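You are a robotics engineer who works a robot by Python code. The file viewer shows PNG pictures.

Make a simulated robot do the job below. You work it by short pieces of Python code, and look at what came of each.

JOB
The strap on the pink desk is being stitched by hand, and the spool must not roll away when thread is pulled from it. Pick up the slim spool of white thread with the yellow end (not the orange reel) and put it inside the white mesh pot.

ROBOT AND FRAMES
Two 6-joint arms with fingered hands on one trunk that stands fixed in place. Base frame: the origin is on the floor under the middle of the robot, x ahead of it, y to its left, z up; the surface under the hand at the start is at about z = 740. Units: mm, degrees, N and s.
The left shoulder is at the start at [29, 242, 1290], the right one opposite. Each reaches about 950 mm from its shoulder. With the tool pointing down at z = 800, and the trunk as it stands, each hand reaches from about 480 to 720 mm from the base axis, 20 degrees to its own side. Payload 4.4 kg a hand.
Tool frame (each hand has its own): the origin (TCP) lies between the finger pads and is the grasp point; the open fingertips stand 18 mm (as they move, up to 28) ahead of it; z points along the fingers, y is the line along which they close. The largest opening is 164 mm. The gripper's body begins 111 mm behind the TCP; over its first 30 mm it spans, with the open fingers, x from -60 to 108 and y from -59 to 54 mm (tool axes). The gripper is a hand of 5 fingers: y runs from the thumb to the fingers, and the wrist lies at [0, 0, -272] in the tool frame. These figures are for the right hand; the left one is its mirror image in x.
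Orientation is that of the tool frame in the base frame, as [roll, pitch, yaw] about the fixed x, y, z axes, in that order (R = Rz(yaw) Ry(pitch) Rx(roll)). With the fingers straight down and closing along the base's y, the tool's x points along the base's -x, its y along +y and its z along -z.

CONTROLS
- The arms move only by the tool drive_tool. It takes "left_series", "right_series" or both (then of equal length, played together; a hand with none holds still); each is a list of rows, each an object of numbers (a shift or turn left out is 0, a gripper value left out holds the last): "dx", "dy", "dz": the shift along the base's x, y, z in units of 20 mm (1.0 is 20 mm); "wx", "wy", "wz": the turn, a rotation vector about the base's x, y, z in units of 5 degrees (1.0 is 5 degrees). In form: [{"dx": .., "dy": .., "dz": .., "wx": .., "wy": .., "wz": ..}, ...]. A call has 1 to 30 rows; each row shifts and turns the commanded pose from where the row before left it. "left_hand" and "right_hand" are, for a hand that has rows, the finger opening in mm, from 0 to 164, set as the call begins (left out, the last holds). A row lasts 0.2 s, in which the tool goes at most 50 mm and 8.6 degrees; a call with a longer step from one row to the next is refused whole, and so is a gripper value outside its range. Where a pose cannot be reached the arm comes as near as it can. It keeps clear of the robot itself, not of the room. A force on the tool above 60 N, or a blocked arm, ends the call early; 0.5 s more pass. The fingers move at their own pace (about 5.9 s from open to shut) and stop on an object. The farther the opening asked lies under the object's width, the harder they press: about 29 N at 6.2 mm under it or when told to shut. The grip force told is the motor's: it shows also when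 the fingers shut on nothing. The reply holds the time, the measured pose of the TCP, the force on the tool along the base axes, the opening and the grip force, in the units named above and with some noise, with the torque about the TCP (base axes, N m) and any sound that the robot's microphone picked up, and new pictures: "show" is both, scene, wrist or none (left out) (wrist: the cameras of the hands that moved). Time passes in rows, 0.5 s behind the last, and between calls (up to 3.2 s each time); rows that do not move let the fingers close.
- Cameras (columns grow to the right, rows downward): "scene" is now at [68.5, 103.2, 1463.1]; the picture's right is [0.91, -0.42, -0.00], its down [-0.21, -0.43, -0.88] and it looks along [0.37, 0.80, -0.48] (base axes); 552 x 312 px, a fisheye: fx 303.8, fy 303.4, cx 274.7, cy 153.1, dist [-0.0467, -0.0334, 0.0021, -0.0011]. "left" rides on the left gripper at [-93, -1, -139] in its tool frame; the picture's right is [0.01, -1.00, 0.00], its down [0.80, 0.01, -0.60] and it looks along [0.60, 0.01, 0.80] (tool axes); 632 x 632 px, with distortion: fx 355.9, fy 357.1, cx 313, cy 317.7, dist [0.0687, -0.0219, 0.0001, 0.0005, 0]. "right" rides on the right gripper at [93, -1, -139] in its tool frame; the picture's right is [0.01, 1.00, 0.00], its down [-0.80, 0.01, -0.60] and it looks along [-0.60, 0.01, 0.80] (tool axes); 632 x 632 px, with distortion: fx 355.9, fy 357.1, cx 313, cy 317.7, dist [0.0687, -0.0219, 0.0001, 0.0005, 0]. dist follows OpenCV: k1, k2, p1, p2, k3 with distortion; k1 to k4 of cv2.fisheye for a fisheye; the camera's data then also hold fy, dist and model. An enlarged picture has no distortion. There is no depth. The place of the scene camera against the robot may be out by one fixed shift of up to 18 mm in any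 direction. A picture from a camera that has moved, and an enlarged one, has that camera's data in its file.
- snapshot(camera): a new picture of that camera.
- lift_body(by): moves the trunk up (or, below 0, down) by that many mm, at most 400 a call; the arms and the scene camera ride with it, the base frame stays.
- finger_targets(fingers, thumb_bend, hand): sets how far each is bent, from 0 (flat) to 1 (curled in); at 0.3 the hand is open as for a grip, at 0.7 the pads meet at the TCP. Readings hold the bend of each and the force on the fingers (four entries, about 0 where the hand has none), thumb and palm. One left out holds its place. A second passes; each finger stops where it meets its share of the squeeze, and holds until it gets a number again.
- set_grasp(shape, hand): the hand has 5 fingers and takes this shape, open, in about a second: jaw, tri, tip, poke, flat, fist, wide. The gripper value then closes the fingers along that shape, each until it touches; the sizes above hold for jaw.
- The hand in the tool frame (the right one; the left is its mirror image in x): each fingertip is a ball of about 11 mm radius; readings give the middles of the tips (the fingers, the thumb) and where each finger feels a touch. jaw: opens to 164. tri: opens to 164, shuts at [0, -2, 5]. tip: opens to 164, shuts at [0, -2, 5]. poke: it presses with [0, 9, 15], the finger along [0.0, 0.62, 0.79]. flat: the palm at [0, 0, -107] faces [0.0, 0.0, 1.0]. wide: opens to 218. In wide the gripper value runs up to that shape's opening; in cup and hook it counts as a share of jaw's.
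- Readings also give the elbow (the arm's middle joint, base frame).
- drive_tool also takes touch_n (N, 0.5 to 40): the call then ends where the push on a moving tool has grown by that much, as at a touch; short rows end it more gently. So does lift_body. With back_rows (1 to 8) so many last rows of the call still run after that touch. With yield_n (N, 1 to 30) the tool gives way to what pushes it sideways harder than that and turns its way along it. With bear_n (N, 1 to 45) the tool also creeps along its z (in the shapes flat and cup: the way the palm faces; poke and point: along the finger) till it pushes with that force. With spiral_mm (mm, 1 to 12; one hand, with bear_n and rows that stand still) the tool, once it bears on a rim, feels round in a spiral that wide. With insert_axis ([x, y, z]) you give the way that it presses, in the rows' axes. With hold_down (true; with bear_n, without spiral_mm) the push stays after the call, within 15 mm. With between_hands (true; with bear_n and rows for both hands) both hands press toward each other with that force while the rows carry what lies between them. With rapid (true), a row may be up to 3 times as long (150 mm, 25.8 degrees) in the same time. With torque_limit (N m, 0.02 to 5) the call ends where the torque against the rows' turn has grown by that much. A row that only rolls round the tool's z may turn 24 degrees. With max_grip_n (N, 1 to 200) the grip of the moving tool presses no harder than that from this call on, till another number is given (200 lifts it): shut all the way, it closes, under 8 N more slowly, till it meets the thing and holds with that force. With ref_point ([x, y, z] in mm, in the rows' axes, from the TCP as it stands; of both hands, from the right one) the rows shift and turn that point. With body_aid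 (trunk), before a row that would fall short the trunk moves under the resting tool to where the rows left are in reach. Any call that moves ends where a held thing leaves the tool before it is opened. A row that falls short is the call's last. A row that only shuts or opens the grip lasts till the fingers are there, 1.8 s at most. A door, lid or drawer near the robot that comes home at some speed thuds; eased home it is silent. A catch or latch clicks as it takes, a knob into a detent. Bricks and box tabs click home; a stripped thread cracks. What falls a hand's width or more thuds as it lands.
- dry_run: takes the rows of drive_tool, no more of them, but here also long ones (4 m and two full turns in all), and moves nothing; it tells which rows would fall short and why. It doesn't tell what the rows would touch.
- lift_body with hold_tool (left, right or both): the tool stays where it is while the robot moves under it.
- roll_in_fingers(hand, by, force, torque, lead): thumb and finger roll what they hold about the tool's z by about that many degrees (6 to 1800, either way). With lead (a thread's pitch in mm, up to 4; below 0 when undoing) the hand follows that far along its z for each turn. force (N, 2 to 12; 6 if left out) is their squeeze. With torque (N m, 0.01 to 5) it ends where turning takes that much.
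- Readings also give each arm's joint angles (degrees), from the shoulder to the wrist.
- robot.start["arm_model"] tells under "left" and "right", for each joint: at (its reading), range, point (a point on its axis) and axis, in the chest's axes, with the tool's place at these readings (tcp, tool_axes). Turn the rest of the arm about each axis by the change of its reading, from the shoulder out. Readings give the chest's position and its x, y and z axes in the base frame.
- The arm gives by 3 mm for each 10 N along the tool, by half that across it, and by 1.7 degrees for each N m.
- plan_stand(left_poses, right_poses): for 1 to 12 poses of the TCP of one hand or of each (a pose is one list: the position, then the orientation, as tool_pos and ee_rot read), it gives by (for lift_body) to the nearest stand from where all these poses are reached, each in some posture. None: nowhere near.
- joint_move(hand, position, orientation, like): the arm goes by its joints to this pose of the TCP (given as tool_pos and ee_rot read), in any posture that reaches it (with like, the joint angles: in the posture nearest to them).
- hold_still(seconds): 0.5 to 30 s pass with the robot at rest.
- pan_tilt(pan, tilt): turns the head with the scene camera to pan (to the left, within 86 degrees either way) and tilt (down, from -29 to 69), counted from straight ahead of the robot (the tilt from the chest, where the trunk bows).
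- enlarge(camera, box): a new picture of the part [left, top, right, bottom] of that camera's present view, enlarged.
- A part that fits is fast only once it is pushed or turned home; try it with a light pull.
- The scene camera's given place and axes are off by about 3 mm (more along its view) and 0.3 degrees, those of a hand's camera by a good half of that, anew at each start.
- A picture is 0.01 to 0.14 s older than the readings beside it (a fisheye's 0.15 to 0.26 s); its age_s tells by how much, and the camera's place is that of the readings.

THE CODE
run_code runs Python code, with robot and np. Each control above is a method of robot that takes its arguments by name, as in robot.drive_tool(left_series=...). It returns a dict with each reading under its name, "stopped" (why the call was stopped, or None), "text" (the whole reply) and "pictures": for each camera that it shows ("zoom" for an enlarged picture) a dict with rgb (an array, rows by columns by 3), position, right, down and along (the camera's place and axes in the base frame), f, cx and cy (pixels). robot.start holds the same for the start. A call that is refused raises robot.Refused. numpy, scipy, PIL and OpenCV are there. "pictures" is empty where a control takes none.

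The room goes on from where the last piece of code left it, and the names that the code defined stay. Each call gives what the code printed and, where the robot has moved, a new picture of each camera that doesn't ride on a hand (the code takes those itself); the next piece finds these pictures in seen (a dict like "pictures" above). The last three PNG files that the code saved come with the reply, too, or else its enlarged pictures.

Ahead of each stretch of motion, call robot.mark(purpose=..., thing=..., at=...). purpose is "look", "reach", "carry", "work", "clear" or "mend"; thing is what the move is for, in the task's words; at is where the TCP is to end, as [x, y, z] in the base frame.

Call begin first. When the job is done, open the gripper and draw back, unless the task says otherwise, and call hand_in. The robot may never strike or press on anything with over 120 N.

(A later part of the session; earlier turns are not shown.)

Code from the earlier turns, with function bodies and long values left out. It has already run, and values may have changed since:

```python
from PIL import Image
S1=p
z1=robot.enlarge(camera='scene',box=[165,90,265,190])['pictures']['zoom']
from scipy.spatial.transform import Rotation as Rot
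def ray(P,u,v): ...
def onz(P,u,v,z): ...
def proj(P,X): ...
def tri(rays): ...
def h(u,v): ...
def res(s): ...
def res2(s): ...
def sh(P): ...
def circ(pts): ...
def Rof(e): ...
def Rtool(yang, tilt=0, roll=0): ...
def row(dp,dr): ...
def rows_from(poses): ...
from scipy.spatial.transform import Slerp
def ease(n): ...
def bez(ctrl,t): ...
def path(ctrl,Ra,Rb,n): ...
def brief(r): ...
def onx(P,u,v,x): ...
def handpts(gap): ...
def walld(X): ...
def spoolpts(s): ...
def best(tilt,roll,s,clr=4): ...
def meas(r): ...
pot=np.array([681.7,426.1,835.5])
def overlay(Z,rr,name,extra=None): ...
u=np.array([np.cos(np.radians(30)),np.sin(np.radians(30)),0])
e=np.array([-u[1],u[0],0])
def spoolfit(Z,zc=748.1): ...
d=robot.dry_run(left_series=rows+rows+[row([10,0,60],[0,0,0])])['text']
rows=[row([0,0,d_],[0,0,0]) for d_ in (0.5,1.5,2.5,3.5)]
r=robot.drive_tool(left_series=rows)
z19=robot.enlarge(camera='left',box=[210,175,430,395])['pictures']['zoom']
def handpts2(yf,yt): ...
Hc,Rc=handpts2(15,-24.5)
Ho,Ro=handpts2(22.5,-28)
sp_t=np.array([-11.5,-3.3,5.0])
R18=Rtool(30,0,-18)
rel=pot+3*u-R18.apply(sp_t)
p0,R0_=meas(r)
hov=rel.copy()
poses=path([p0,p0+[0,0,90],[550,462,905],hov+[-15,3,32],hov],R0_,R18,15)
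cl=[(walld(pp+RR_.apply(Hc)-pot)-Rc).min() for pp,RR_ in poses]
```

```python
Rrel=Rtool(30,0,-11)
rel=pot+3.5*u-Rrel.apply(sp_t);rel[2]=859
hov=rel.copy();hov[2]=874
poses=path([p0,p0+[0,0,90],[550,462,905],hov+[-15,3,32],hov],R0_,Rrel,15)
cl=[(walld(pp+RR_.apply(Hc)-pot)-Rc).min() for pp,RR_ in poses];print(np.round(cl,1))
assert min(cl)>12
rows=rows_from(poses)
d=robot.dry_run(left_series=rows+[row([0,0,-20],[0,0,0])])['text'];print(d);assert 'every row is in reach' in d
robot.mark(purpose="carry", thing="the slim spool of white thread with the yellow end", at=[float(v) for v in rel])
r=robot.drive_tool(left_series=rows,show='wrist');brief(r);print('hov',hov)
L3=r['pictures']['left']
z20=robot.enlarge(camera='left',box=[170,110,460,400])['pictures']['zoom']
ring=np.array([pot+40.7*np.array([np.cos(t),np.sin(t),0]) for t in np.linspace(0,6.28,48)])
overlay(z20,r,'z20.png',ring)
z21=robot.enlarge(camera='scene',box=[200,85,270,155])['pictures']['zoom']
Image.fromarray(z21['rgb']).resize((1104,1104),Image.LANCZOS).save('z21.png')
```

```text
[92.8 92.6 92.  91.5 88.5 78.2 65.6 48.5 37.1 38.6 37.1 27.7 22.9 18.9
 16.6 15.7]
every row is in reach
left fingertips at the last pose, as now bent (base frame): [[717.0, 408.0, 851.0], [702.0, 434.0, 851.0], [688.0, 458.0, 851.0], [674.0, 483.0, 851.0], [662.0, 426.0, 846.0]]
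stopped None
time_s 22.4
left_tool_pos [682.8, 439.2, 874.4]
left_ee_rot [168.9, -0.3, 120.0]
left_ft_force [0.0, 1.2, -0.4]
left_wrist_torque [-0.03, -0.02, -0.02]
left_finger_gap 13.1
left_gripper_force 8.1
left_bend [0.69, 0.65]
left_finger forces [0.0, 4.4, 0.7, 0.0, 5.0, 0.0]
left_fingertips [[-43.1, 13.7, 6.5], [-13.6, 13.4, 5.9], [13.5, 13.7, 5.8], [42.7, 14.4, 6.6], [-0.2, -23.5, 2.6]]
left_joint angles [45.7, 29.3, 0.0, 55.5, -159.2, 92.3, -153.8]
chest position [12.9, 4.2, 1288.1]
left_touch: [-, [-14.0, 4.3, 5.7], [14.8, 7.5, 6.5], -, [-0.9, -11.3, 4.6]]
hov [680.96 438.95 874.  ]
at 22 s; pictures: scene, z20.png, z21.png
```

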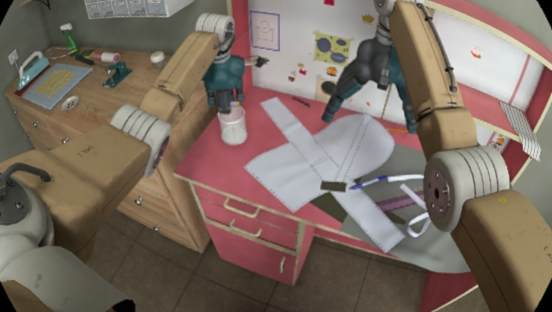

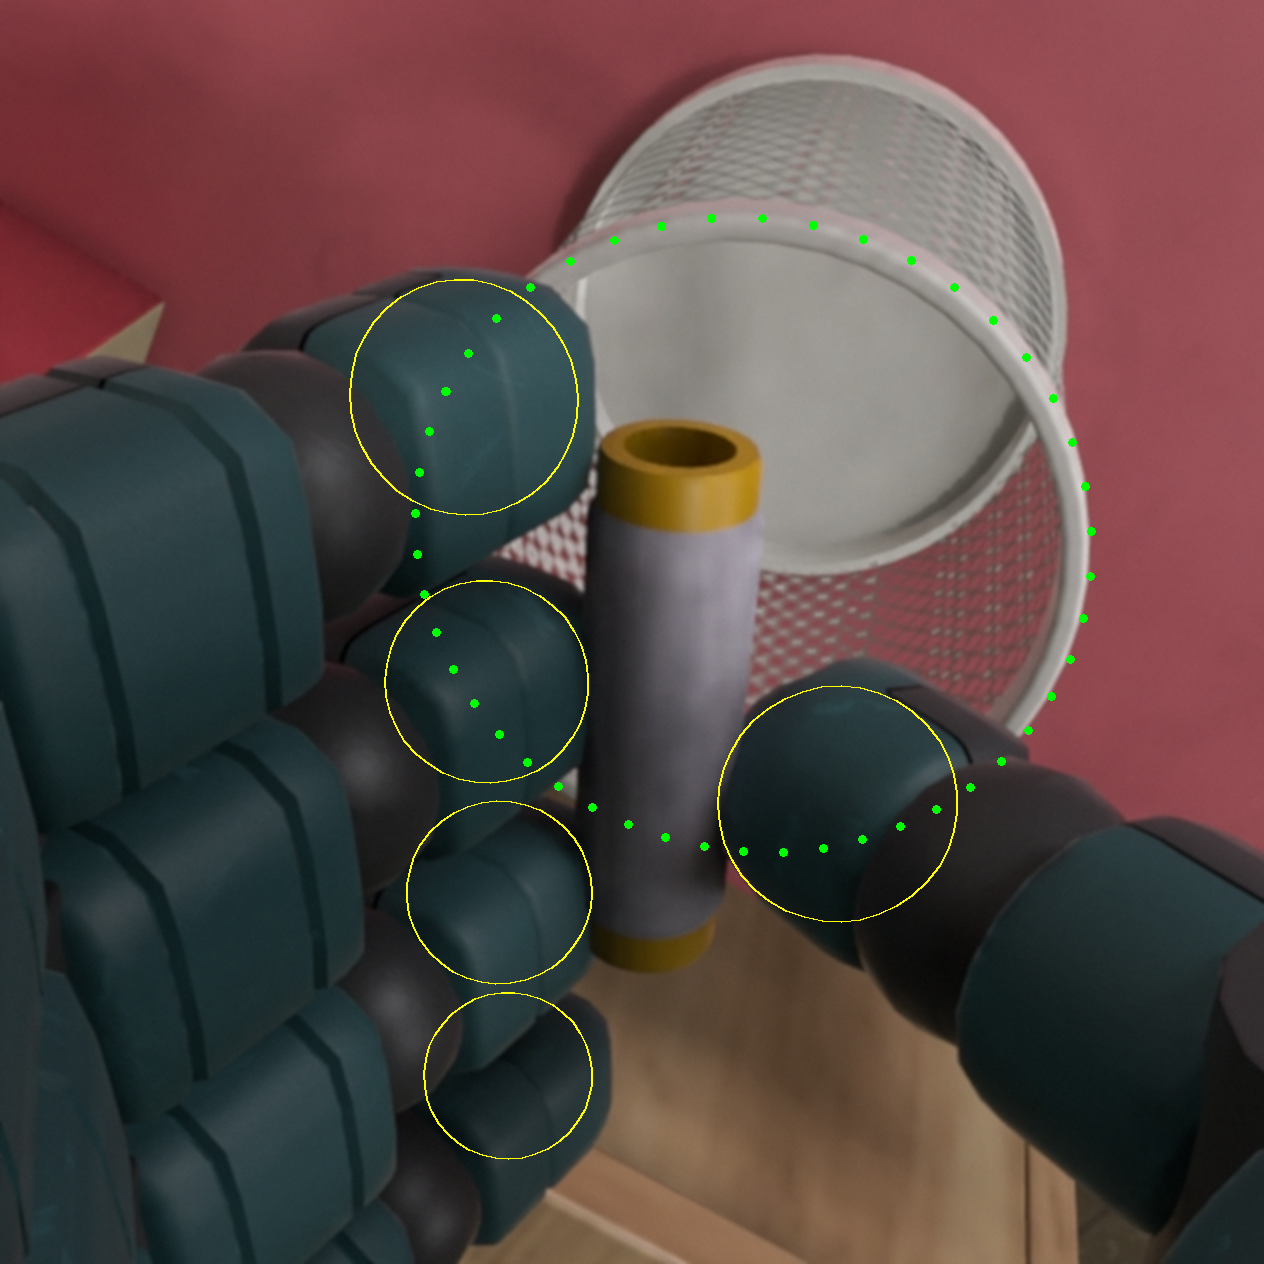

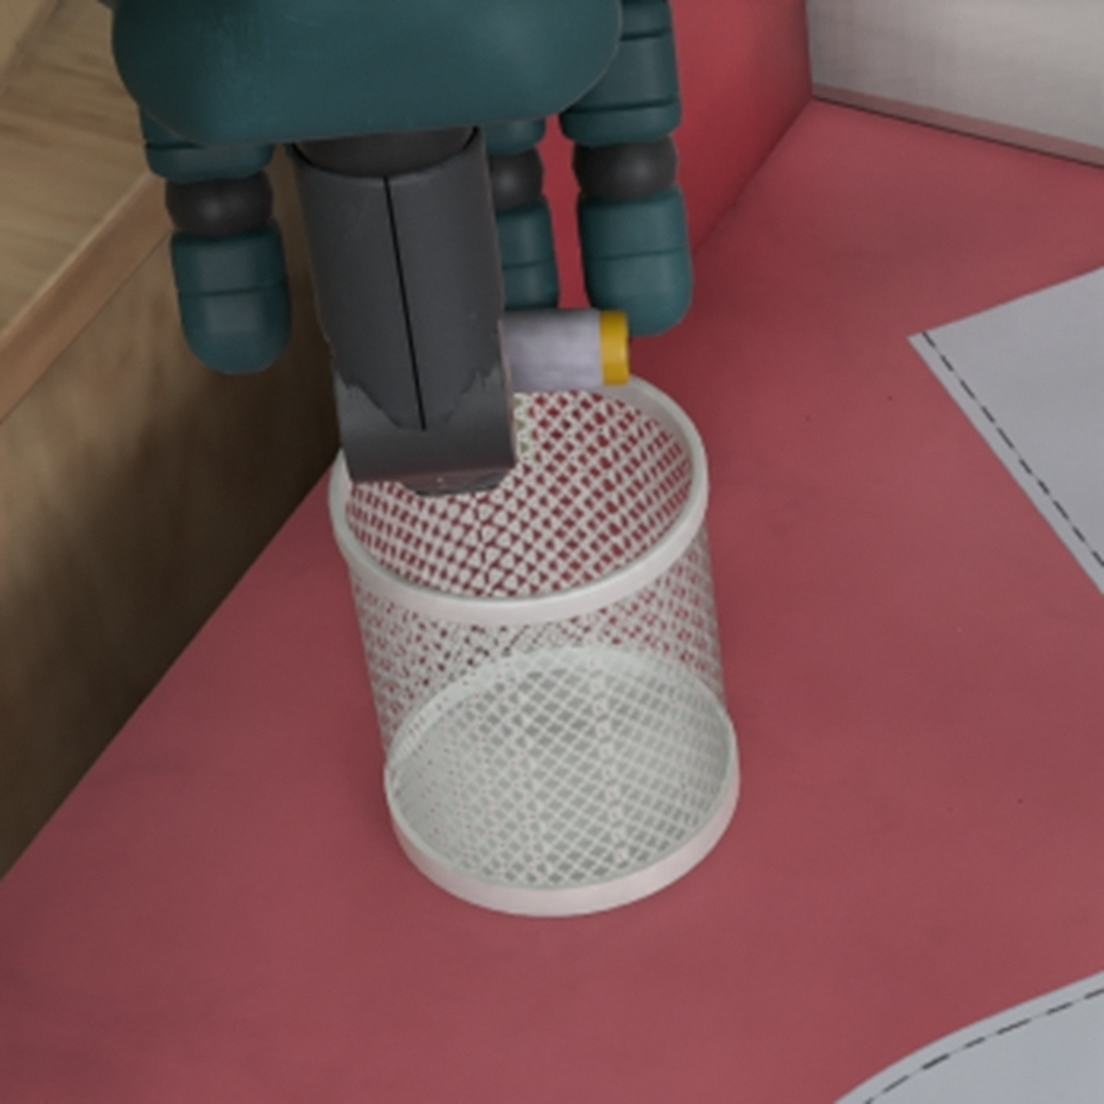

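```python
def intool(Z,uv,ztool,Rm):
    o=np.array([-93,-1,-139.]);d=Rm.inv().apply(ray(Z,*h(*uv))[1]);return o+d*(ztool-o[2])/d[2]
p0,R0_=meas(r)
pc=z20['position']-R0_.apply([-93,-1,-139]);print('tcp by cam',pc,p0)
ea=intool(z20,(680,444),5,R0_);eb=intool(z20,(651,927),5,R0_);print(ea,eb,np.linalg.norm(ea-eb))
fit=circ([onz(z20,*h(*q),834) for q in [(590,275),(650,250),(735,240),(830,251),(920,293),(990,360),(1040,442),(1067,560),(1052,660),(1015,728)]]);print(fit)
print('base',circ([onz(z20,*h(*q),740) for q in [(640,135),(720,77),(830,54),(930,75),(1010,142),(1056,230)]])[0])
sc=pc+R0_.apply((ea+eb)/2);print('spool rel. pot',(sc-pot)@u,(sc-pot)@e,sc[2]-pot[2])
pc2=np.array([*(0.5*(fit[0][:2]+pot[:2])),835.5]);assert np.linalg.norm(pc2-pot)<2
dlt=pc2+3*u-sc;dlt[2]=858.8-0.5*(p0[2]+pc[2]);print(dlt)
assert np.linalg.norm(dlt[:2])<5
rows=rows_from(path([p0,p0+dlt*[1,1,.5],p0+dlt],R0_,R0_,5))
r=robot.drive_tool(left_series=rows,touch_n=2);brief(r)
z22=robot.enlarge(camera='left',box=[170,130,460,420])['pictures']['zoom']
overlay(z22,r,'z22.png',ring)
p0,R0_=meas(r);pc=z22['position']-R0_.apply([-93,-1,-139])
for q in (ea,eb):
    w=pc+R0_.apply(q)-pc2;print('end rel. pot',round(w@u,1),round(w@e,1),round(w[2],1))
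z23=robot.enlarge(camera='scene',box=[200,85,270,155])['pictures']['zoom']
Image.fromarray(z23['rgb']).resize((1104,1104),Image.LANCZOS).save('z23.png')
```

```text
tcp by cam [682.27 438.73 873.88] [682.8 439.2 874.4]
[-38.93  -5.59   5.  ] [18.49 -2.79  5.  ] 57.4876589555552
(array([681.87, 428.23,  39.7 ]), array([-0.39,  0.02,  0.1 ,  0.46,  0.36, -0.21, -0.44, -0.26,  0.15,
        0.21]))
base [682.65 425.99  41.  ]
spool rel. pot 3.6567624667778267 0.46419673117732224 32.61489389258247
[ -0.25   0.33 -15.34]
stopped None
time_s 24.5
left_tool_pos [681.6, 439.4, 858.1]
left_ee_rot [168.9, -0.3, 120.0]
left_ft_force [0.5, 0.5, 0.1]
left_wrist_torque [0.02, -0.04, 0.0]
left_finger_gap 13.1
left_gripper_force 8.0
left_bend [0.69, 0.65]
left_finger forces [0.0, 4.4, 0.7, 0.0, 5.1, 0.0]
left_fingertips [[-43.1, 13.7, 6.5], [-13.6, 13.4, 5.9], [13.5, 13.7, 5.8], [42.7, 14.4, 6.6], [-0.2, -23.5, 2.6]]
left_joint angles [45.1, 28.7, 0.0, 54.3, -159.6, 90.4, -154.1]
chest position [12.9, 4.1, 1288.1]
left_touch: [-, [-13.7, 5.0, 6.6], [14.2, 7.6, 6.2], -, [-1.4, -11.3, 3.4]]
end rel. pot -0.2 -27.7 16.6
end rel. pot 2.6 29.7 17.4
at 25 s; pictures: scene, z22.png, z23.png
```

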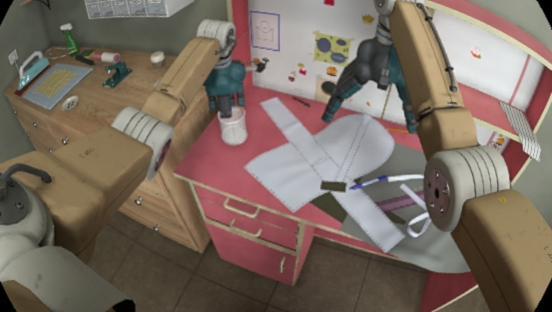

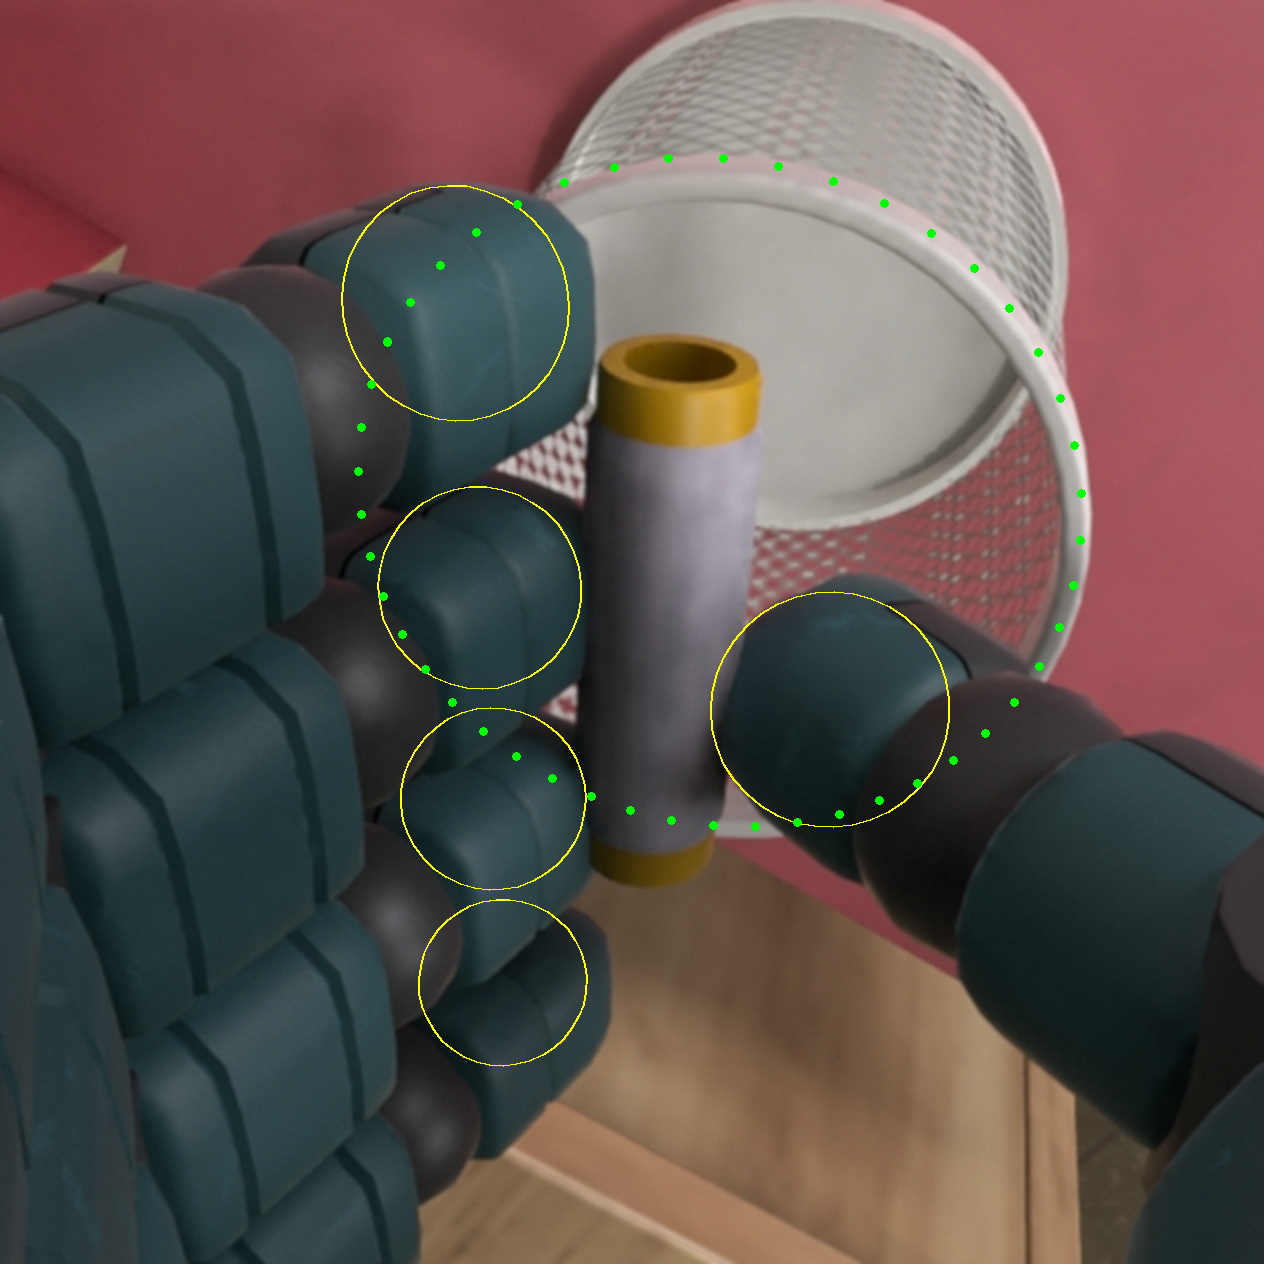

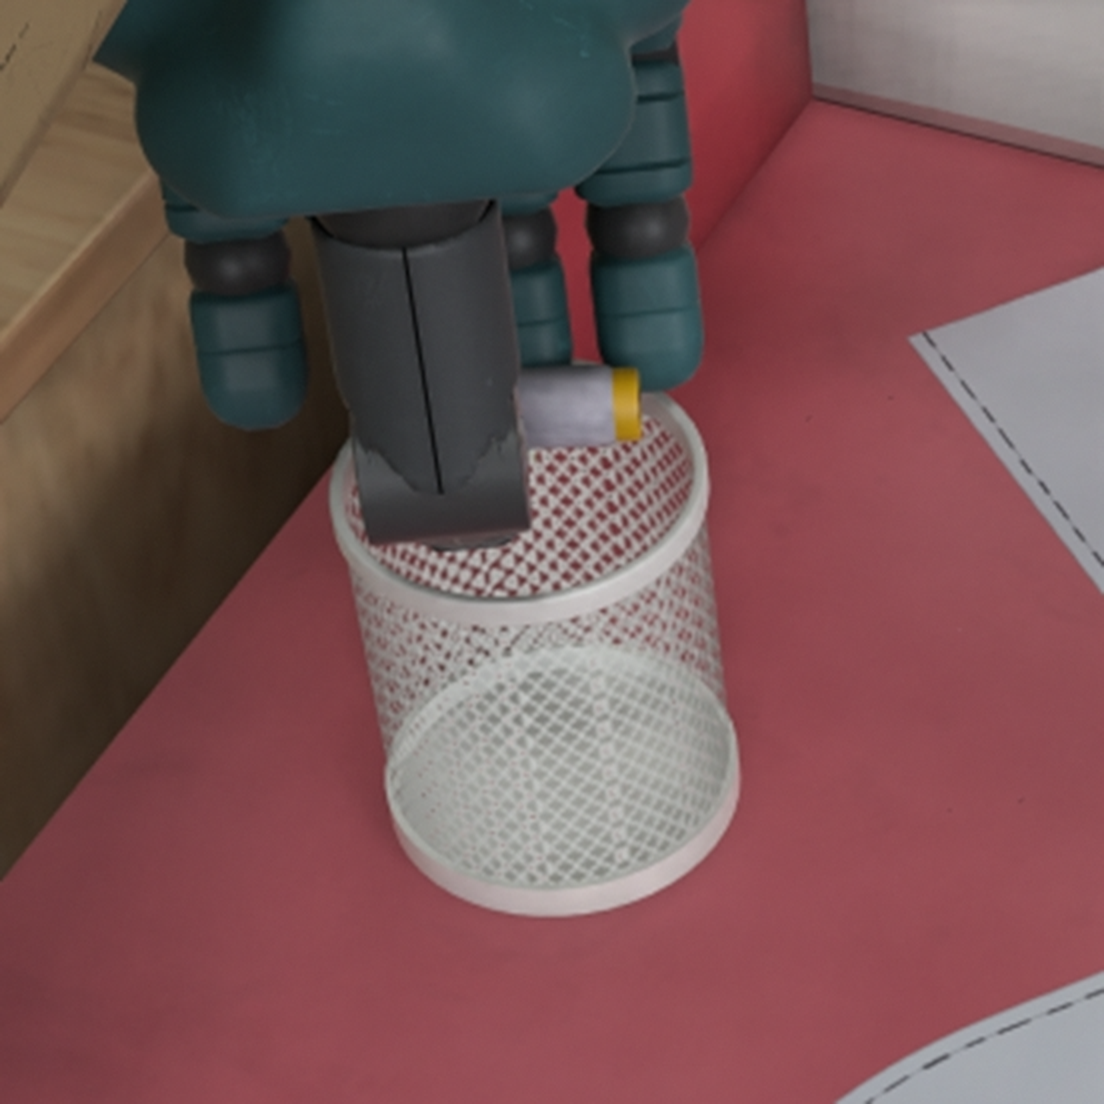

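```python
robot.mark(purpose="clear", thing="the slim spool of white thread in the white mesh pot", at=[560,450,975])
r=robot.drive_tool(left_series=[{'dx':0}]*2,left_hand=23);brief(r)
z24=robot.enlarge(camera='left',box=[170,130,460,420])['pictures']['zoom']
overlay(z24,r,'z24.png',ring)
z25=robot.enlarge(camera='scene',box=[200,85,270,155])['pictures']['zoom']
Image.fromarray(z25['rgb']).resize((1104,1104),Image.LANCZOS).save('z25.png')
```

```text
stopped None
time_s 25.9
left_tool_pos [681.9, 439.4, 858.3]
left_ee_rot [168.8, -0.2, 120.0]
left_ft_force [0.1, 0.5, -0.1]
left_wrist_torque [0.01, -0.01, 0.02]
left_finger_gap 24.0
left_gripper_force 0.1
left_bend [0.64, 0.64]
left_finger forces [0.0, 0.0, 0.0, 0.1, 0.1, 0.1]
left_fingertips [[-43.6, 22.4, 6.7], [-14.1, 22.9, 6.9], [13.5, 22.6, 7.8], [42.5, 22.9, 6.9], [0.0, -25.9, 2.6]]
left_joint angles [45.1, 28.7, 0.0, 54.2, -159.6, 90.3, -154.1]
chest position [12.9, 4.1, 1288.1]
at 26 s; pictures: scene, z24.png, z25.png
```

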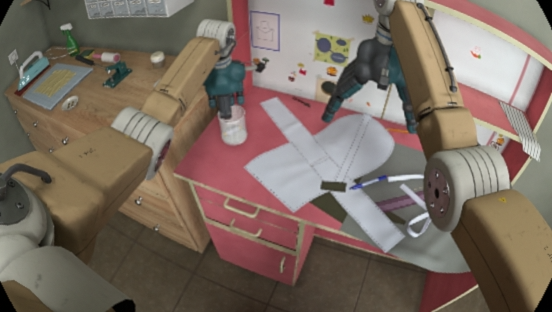

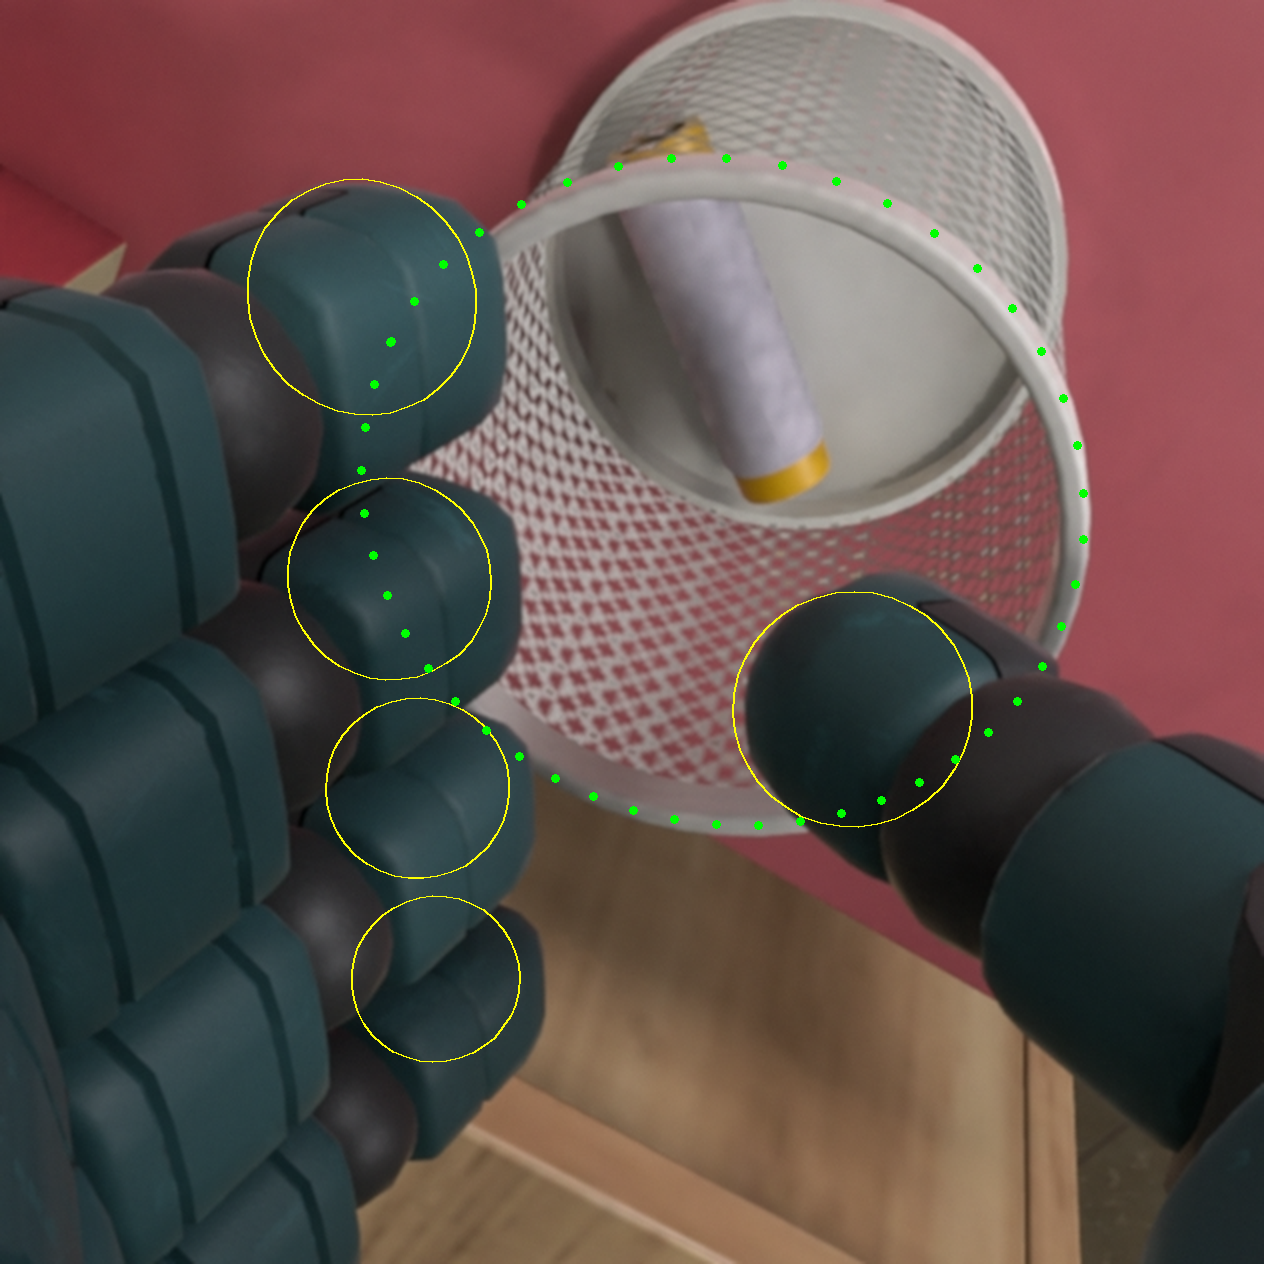

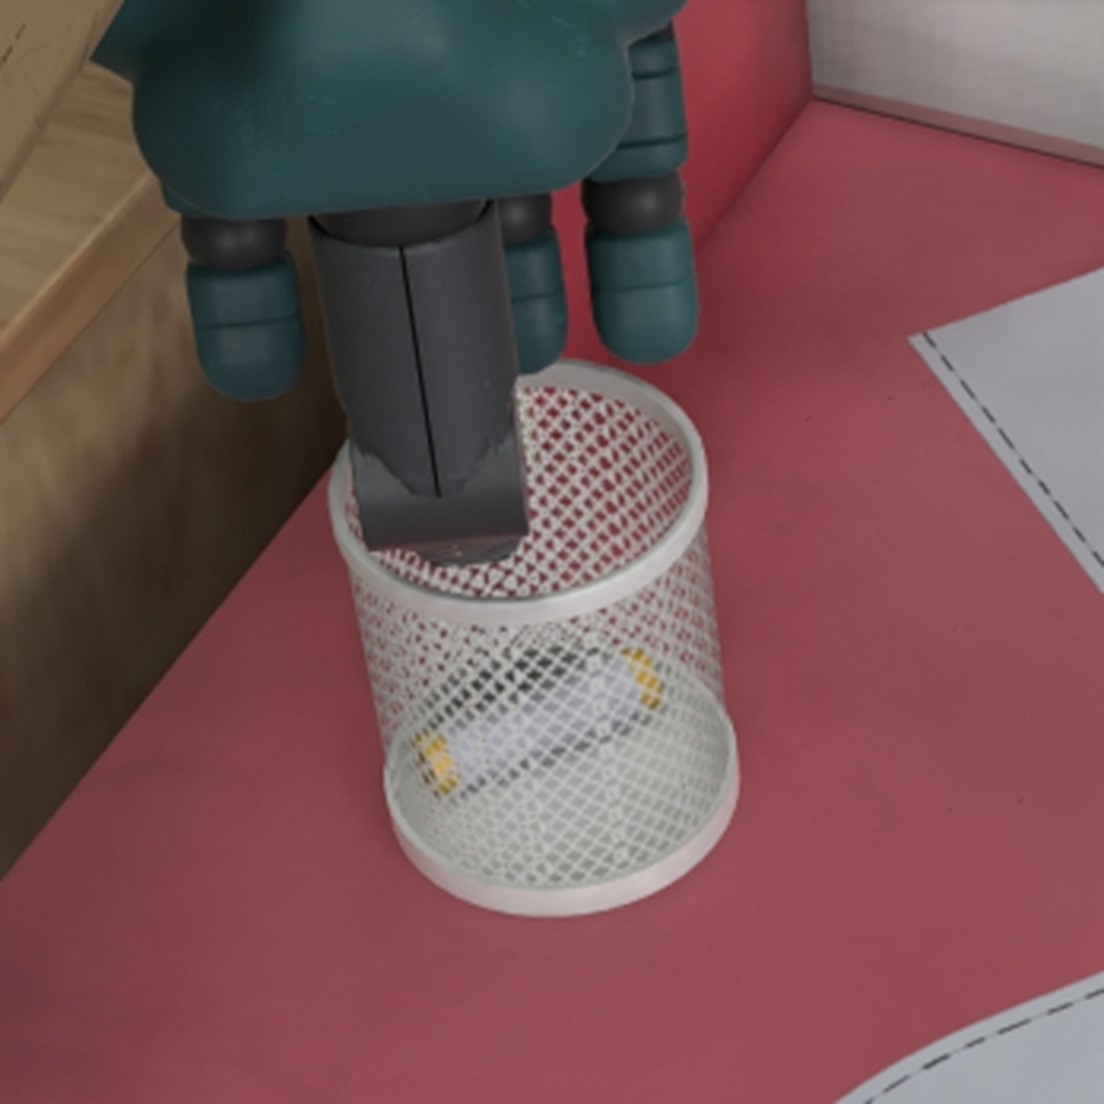

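```python
print(r['text'])
p0,R0_=meas(r)
end=np.array([550,450,945.])
ts=[0,.06,.15,.27,.41,.56,.71,.84,.94,1]
sl=Slerp([0,1],Rot.concatenate([R0_,Rtool(40,0,-16)]))
poses=[(bez([p0,p0+[8,5,70],[630,445,945],end],t),sl(t*t)) for t in ts]
rows=rows_from(poses)
d=robot.dry_run(left_series=rows)['text'];print(d);assert 'every row is in reach' in d
robot.mark(purpose="clear", thing="the slim spool of white thread in the white mesh pot", at=[550,450,945])
r=robot.drive_tool(left_series=rows,left_hand=80);brief(r)
z26=robot.enlarge(camera='scene',box=[165,90,265,190])['pictures']['zoom']
Image.fromarray(np.hstack([z1['rgb'],z26['rgb']])).save('final.png')
Image.fromarray(np.vstack([S1['rgb'],robot.snapshot(camera='scene')['pictures']['scene']['rgb']])).resize((1104,1248),Image.LANCZOS).save('final2.png')
```

```text
time_s: 25.9
left_tool_pos: [681.9, 439.4, 858.3]
left_ee_rot: [168.8, -0.2, 120.0]
left_ft_force: [0.1, 0.5, -0.1]
left_mean force: [-0.01, -0.04, -0.02]
left_wrist_torque: [0.01, -0.01, 0.02]
left_finger_gap: 24.0
left_gripper_force: 0.1
left_shape: tip
left_bend: [0.64, 0.64]
left_finger forces: [0.0, 0.0, 0.0, 0.1, 0.1, 0.1]
left_fingertips: [[-43.6, 22.4, 6.7], [-14.1, 22.9, 6.9], [13.5, 22.6, 7.8], [42.5, 22.9, 6.9], [0.0, -25.9, 2.6]]
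left_joint angles: [45.1, 28.7, 0.0, 54.2, -159.6, 90.3, -154.1]
left_elbow: [302.7, 375.0, 1099.2]
right_tool_pos: [624.9, 31.5, 1011.4]
right_ee_rot: [-179.9, -0.2, 179.8]
right_ft_force: [0.1, 0.4, 0.3]
right_mean force: [-0.05, 0.24, 0.12]
right_wrist_torque: [-0.02, 0.05, -0.02]
right_finger_gap: 163.7
right_gripper_force: 0.1
right_shape: jaw
right_bend: [0.3, 0.3]
right_finger forces: [0.0, 0.0, 0.0, 0.1, 0.0, 0.0]
right_fingertips: [[43.8, 93.1, 7.2], [13.9, 92.8, 6.7], [-13.6, 93.3, 7.4], [-42.7, 92.3, 6.7], [-0.4, -96.7, 3.6]]
right_joint angles: [68.2, -9.8, 0.0, 55.1, 6.2, -117.2, -61.9]
right_elbow: [344.9, -109.0, 1167.5]
left joints allow a turn about the tool's z of: [10.0, -320.0]
trunk travel left (down, up): [-541.0, 201.0]
chest position: [12.9, 4.1, 1288.1]
chest axes: [[0.9998, -0.0001, -0.0196], [0.0, 1.0, -0.003], [0.0196, 0.003, 0.9998]]
head pan, tilt: [22.0, 48.1]
every row is in reach
left fingertips at the last pose, as now bent (base frame): [[596.0, 431.0, 945.0], [577.0, 453.0, 945.0], [559.0, 475.0, 945.0], [540.0, 497.0, 945.0], [531.0, 433.0, 935.0]]
stopped None
time_s 28.3
left_tool_pos [548.7, 447.8, 945.1]
left_ee_rot [164.4, 0.3, 129.8]
left_ft_force [0.1, -1.0, -0.7]
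left_wrist_torque [0.01, 0.03, 0.0]
left_finger_gap 79.0
left_gripper_force 0.0
left_bend [0.51, 0.51]
left_finger forces [0.1, 0.0, 0.1, 0.0, 0.1, 0.0]
left_fingertips [[-42.9, 50.7, 6.5], [-13.9, 51.0, 6.9], [14.0, 50.8, 7.0], [43.1, 50.5, 6.7], [0.6, -54.3, 3.2]]
left_joint angles [25.5, 40.4, 0.0, 100.2, -148.2, 110.9, -130.4]
chest position [11.7, 4.3, 1288.8]
at 28 s; pictures: scene, final.png, final2.png
```

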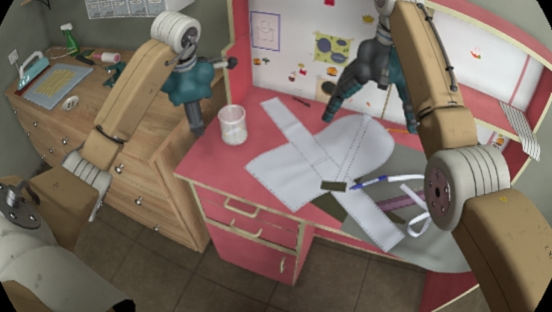

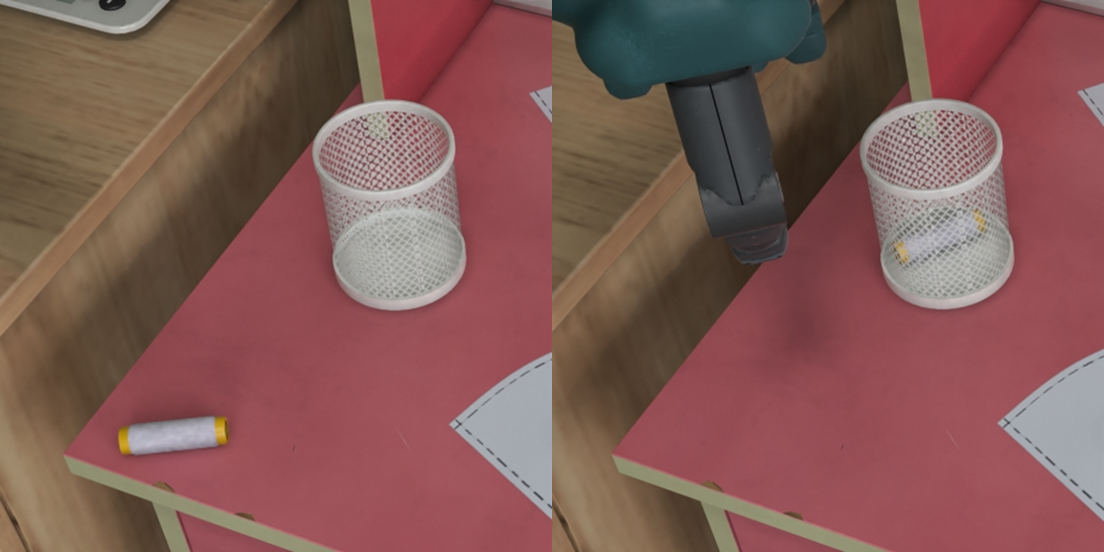

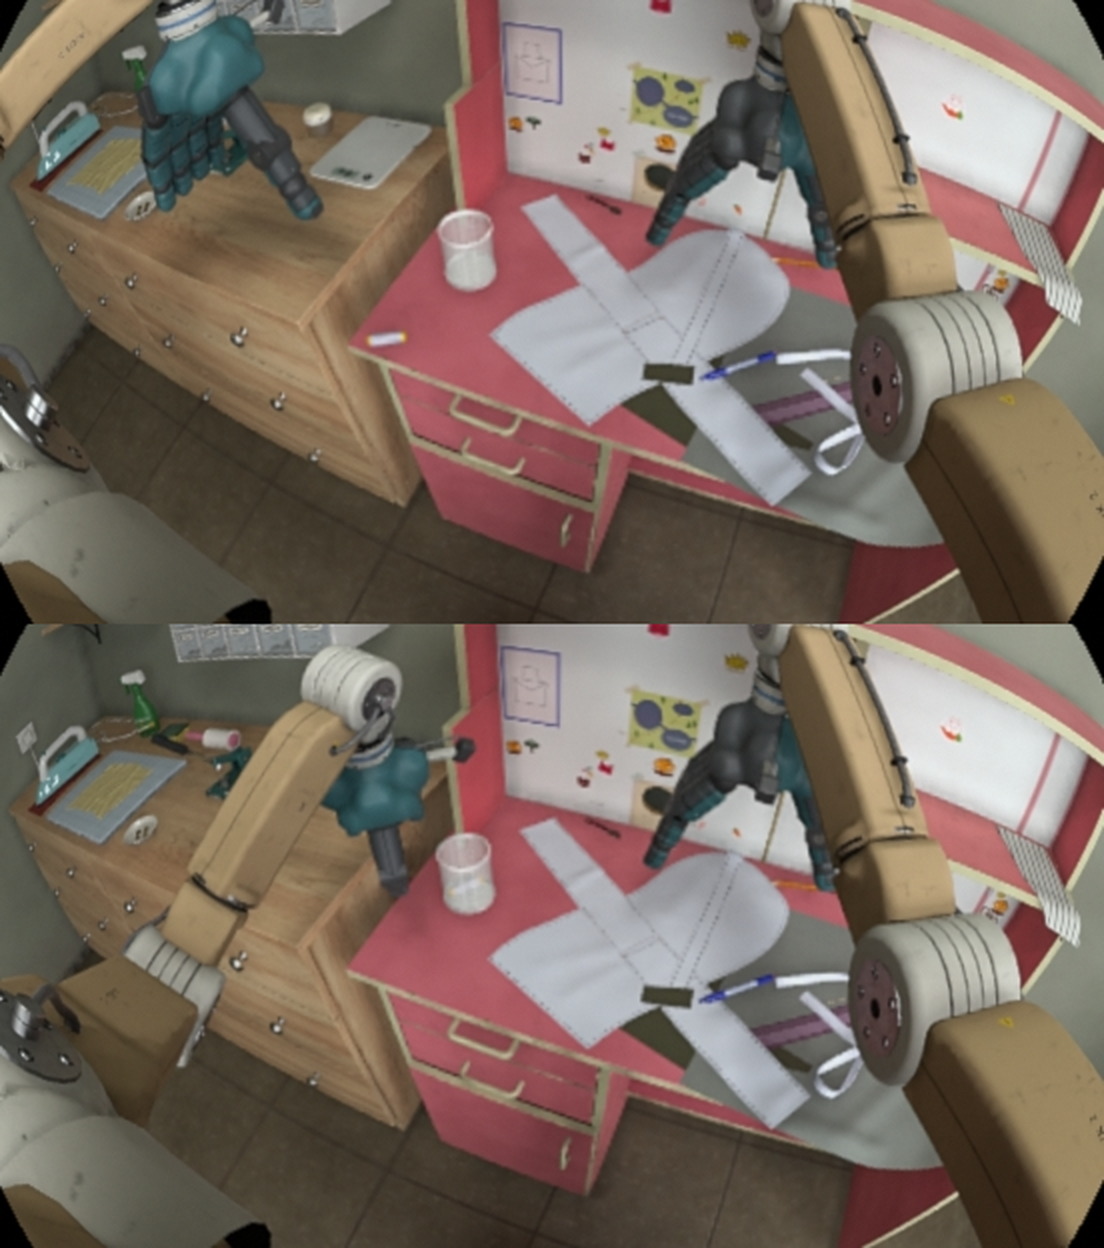

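Request:
hand_in()

```text
Handed in.
```

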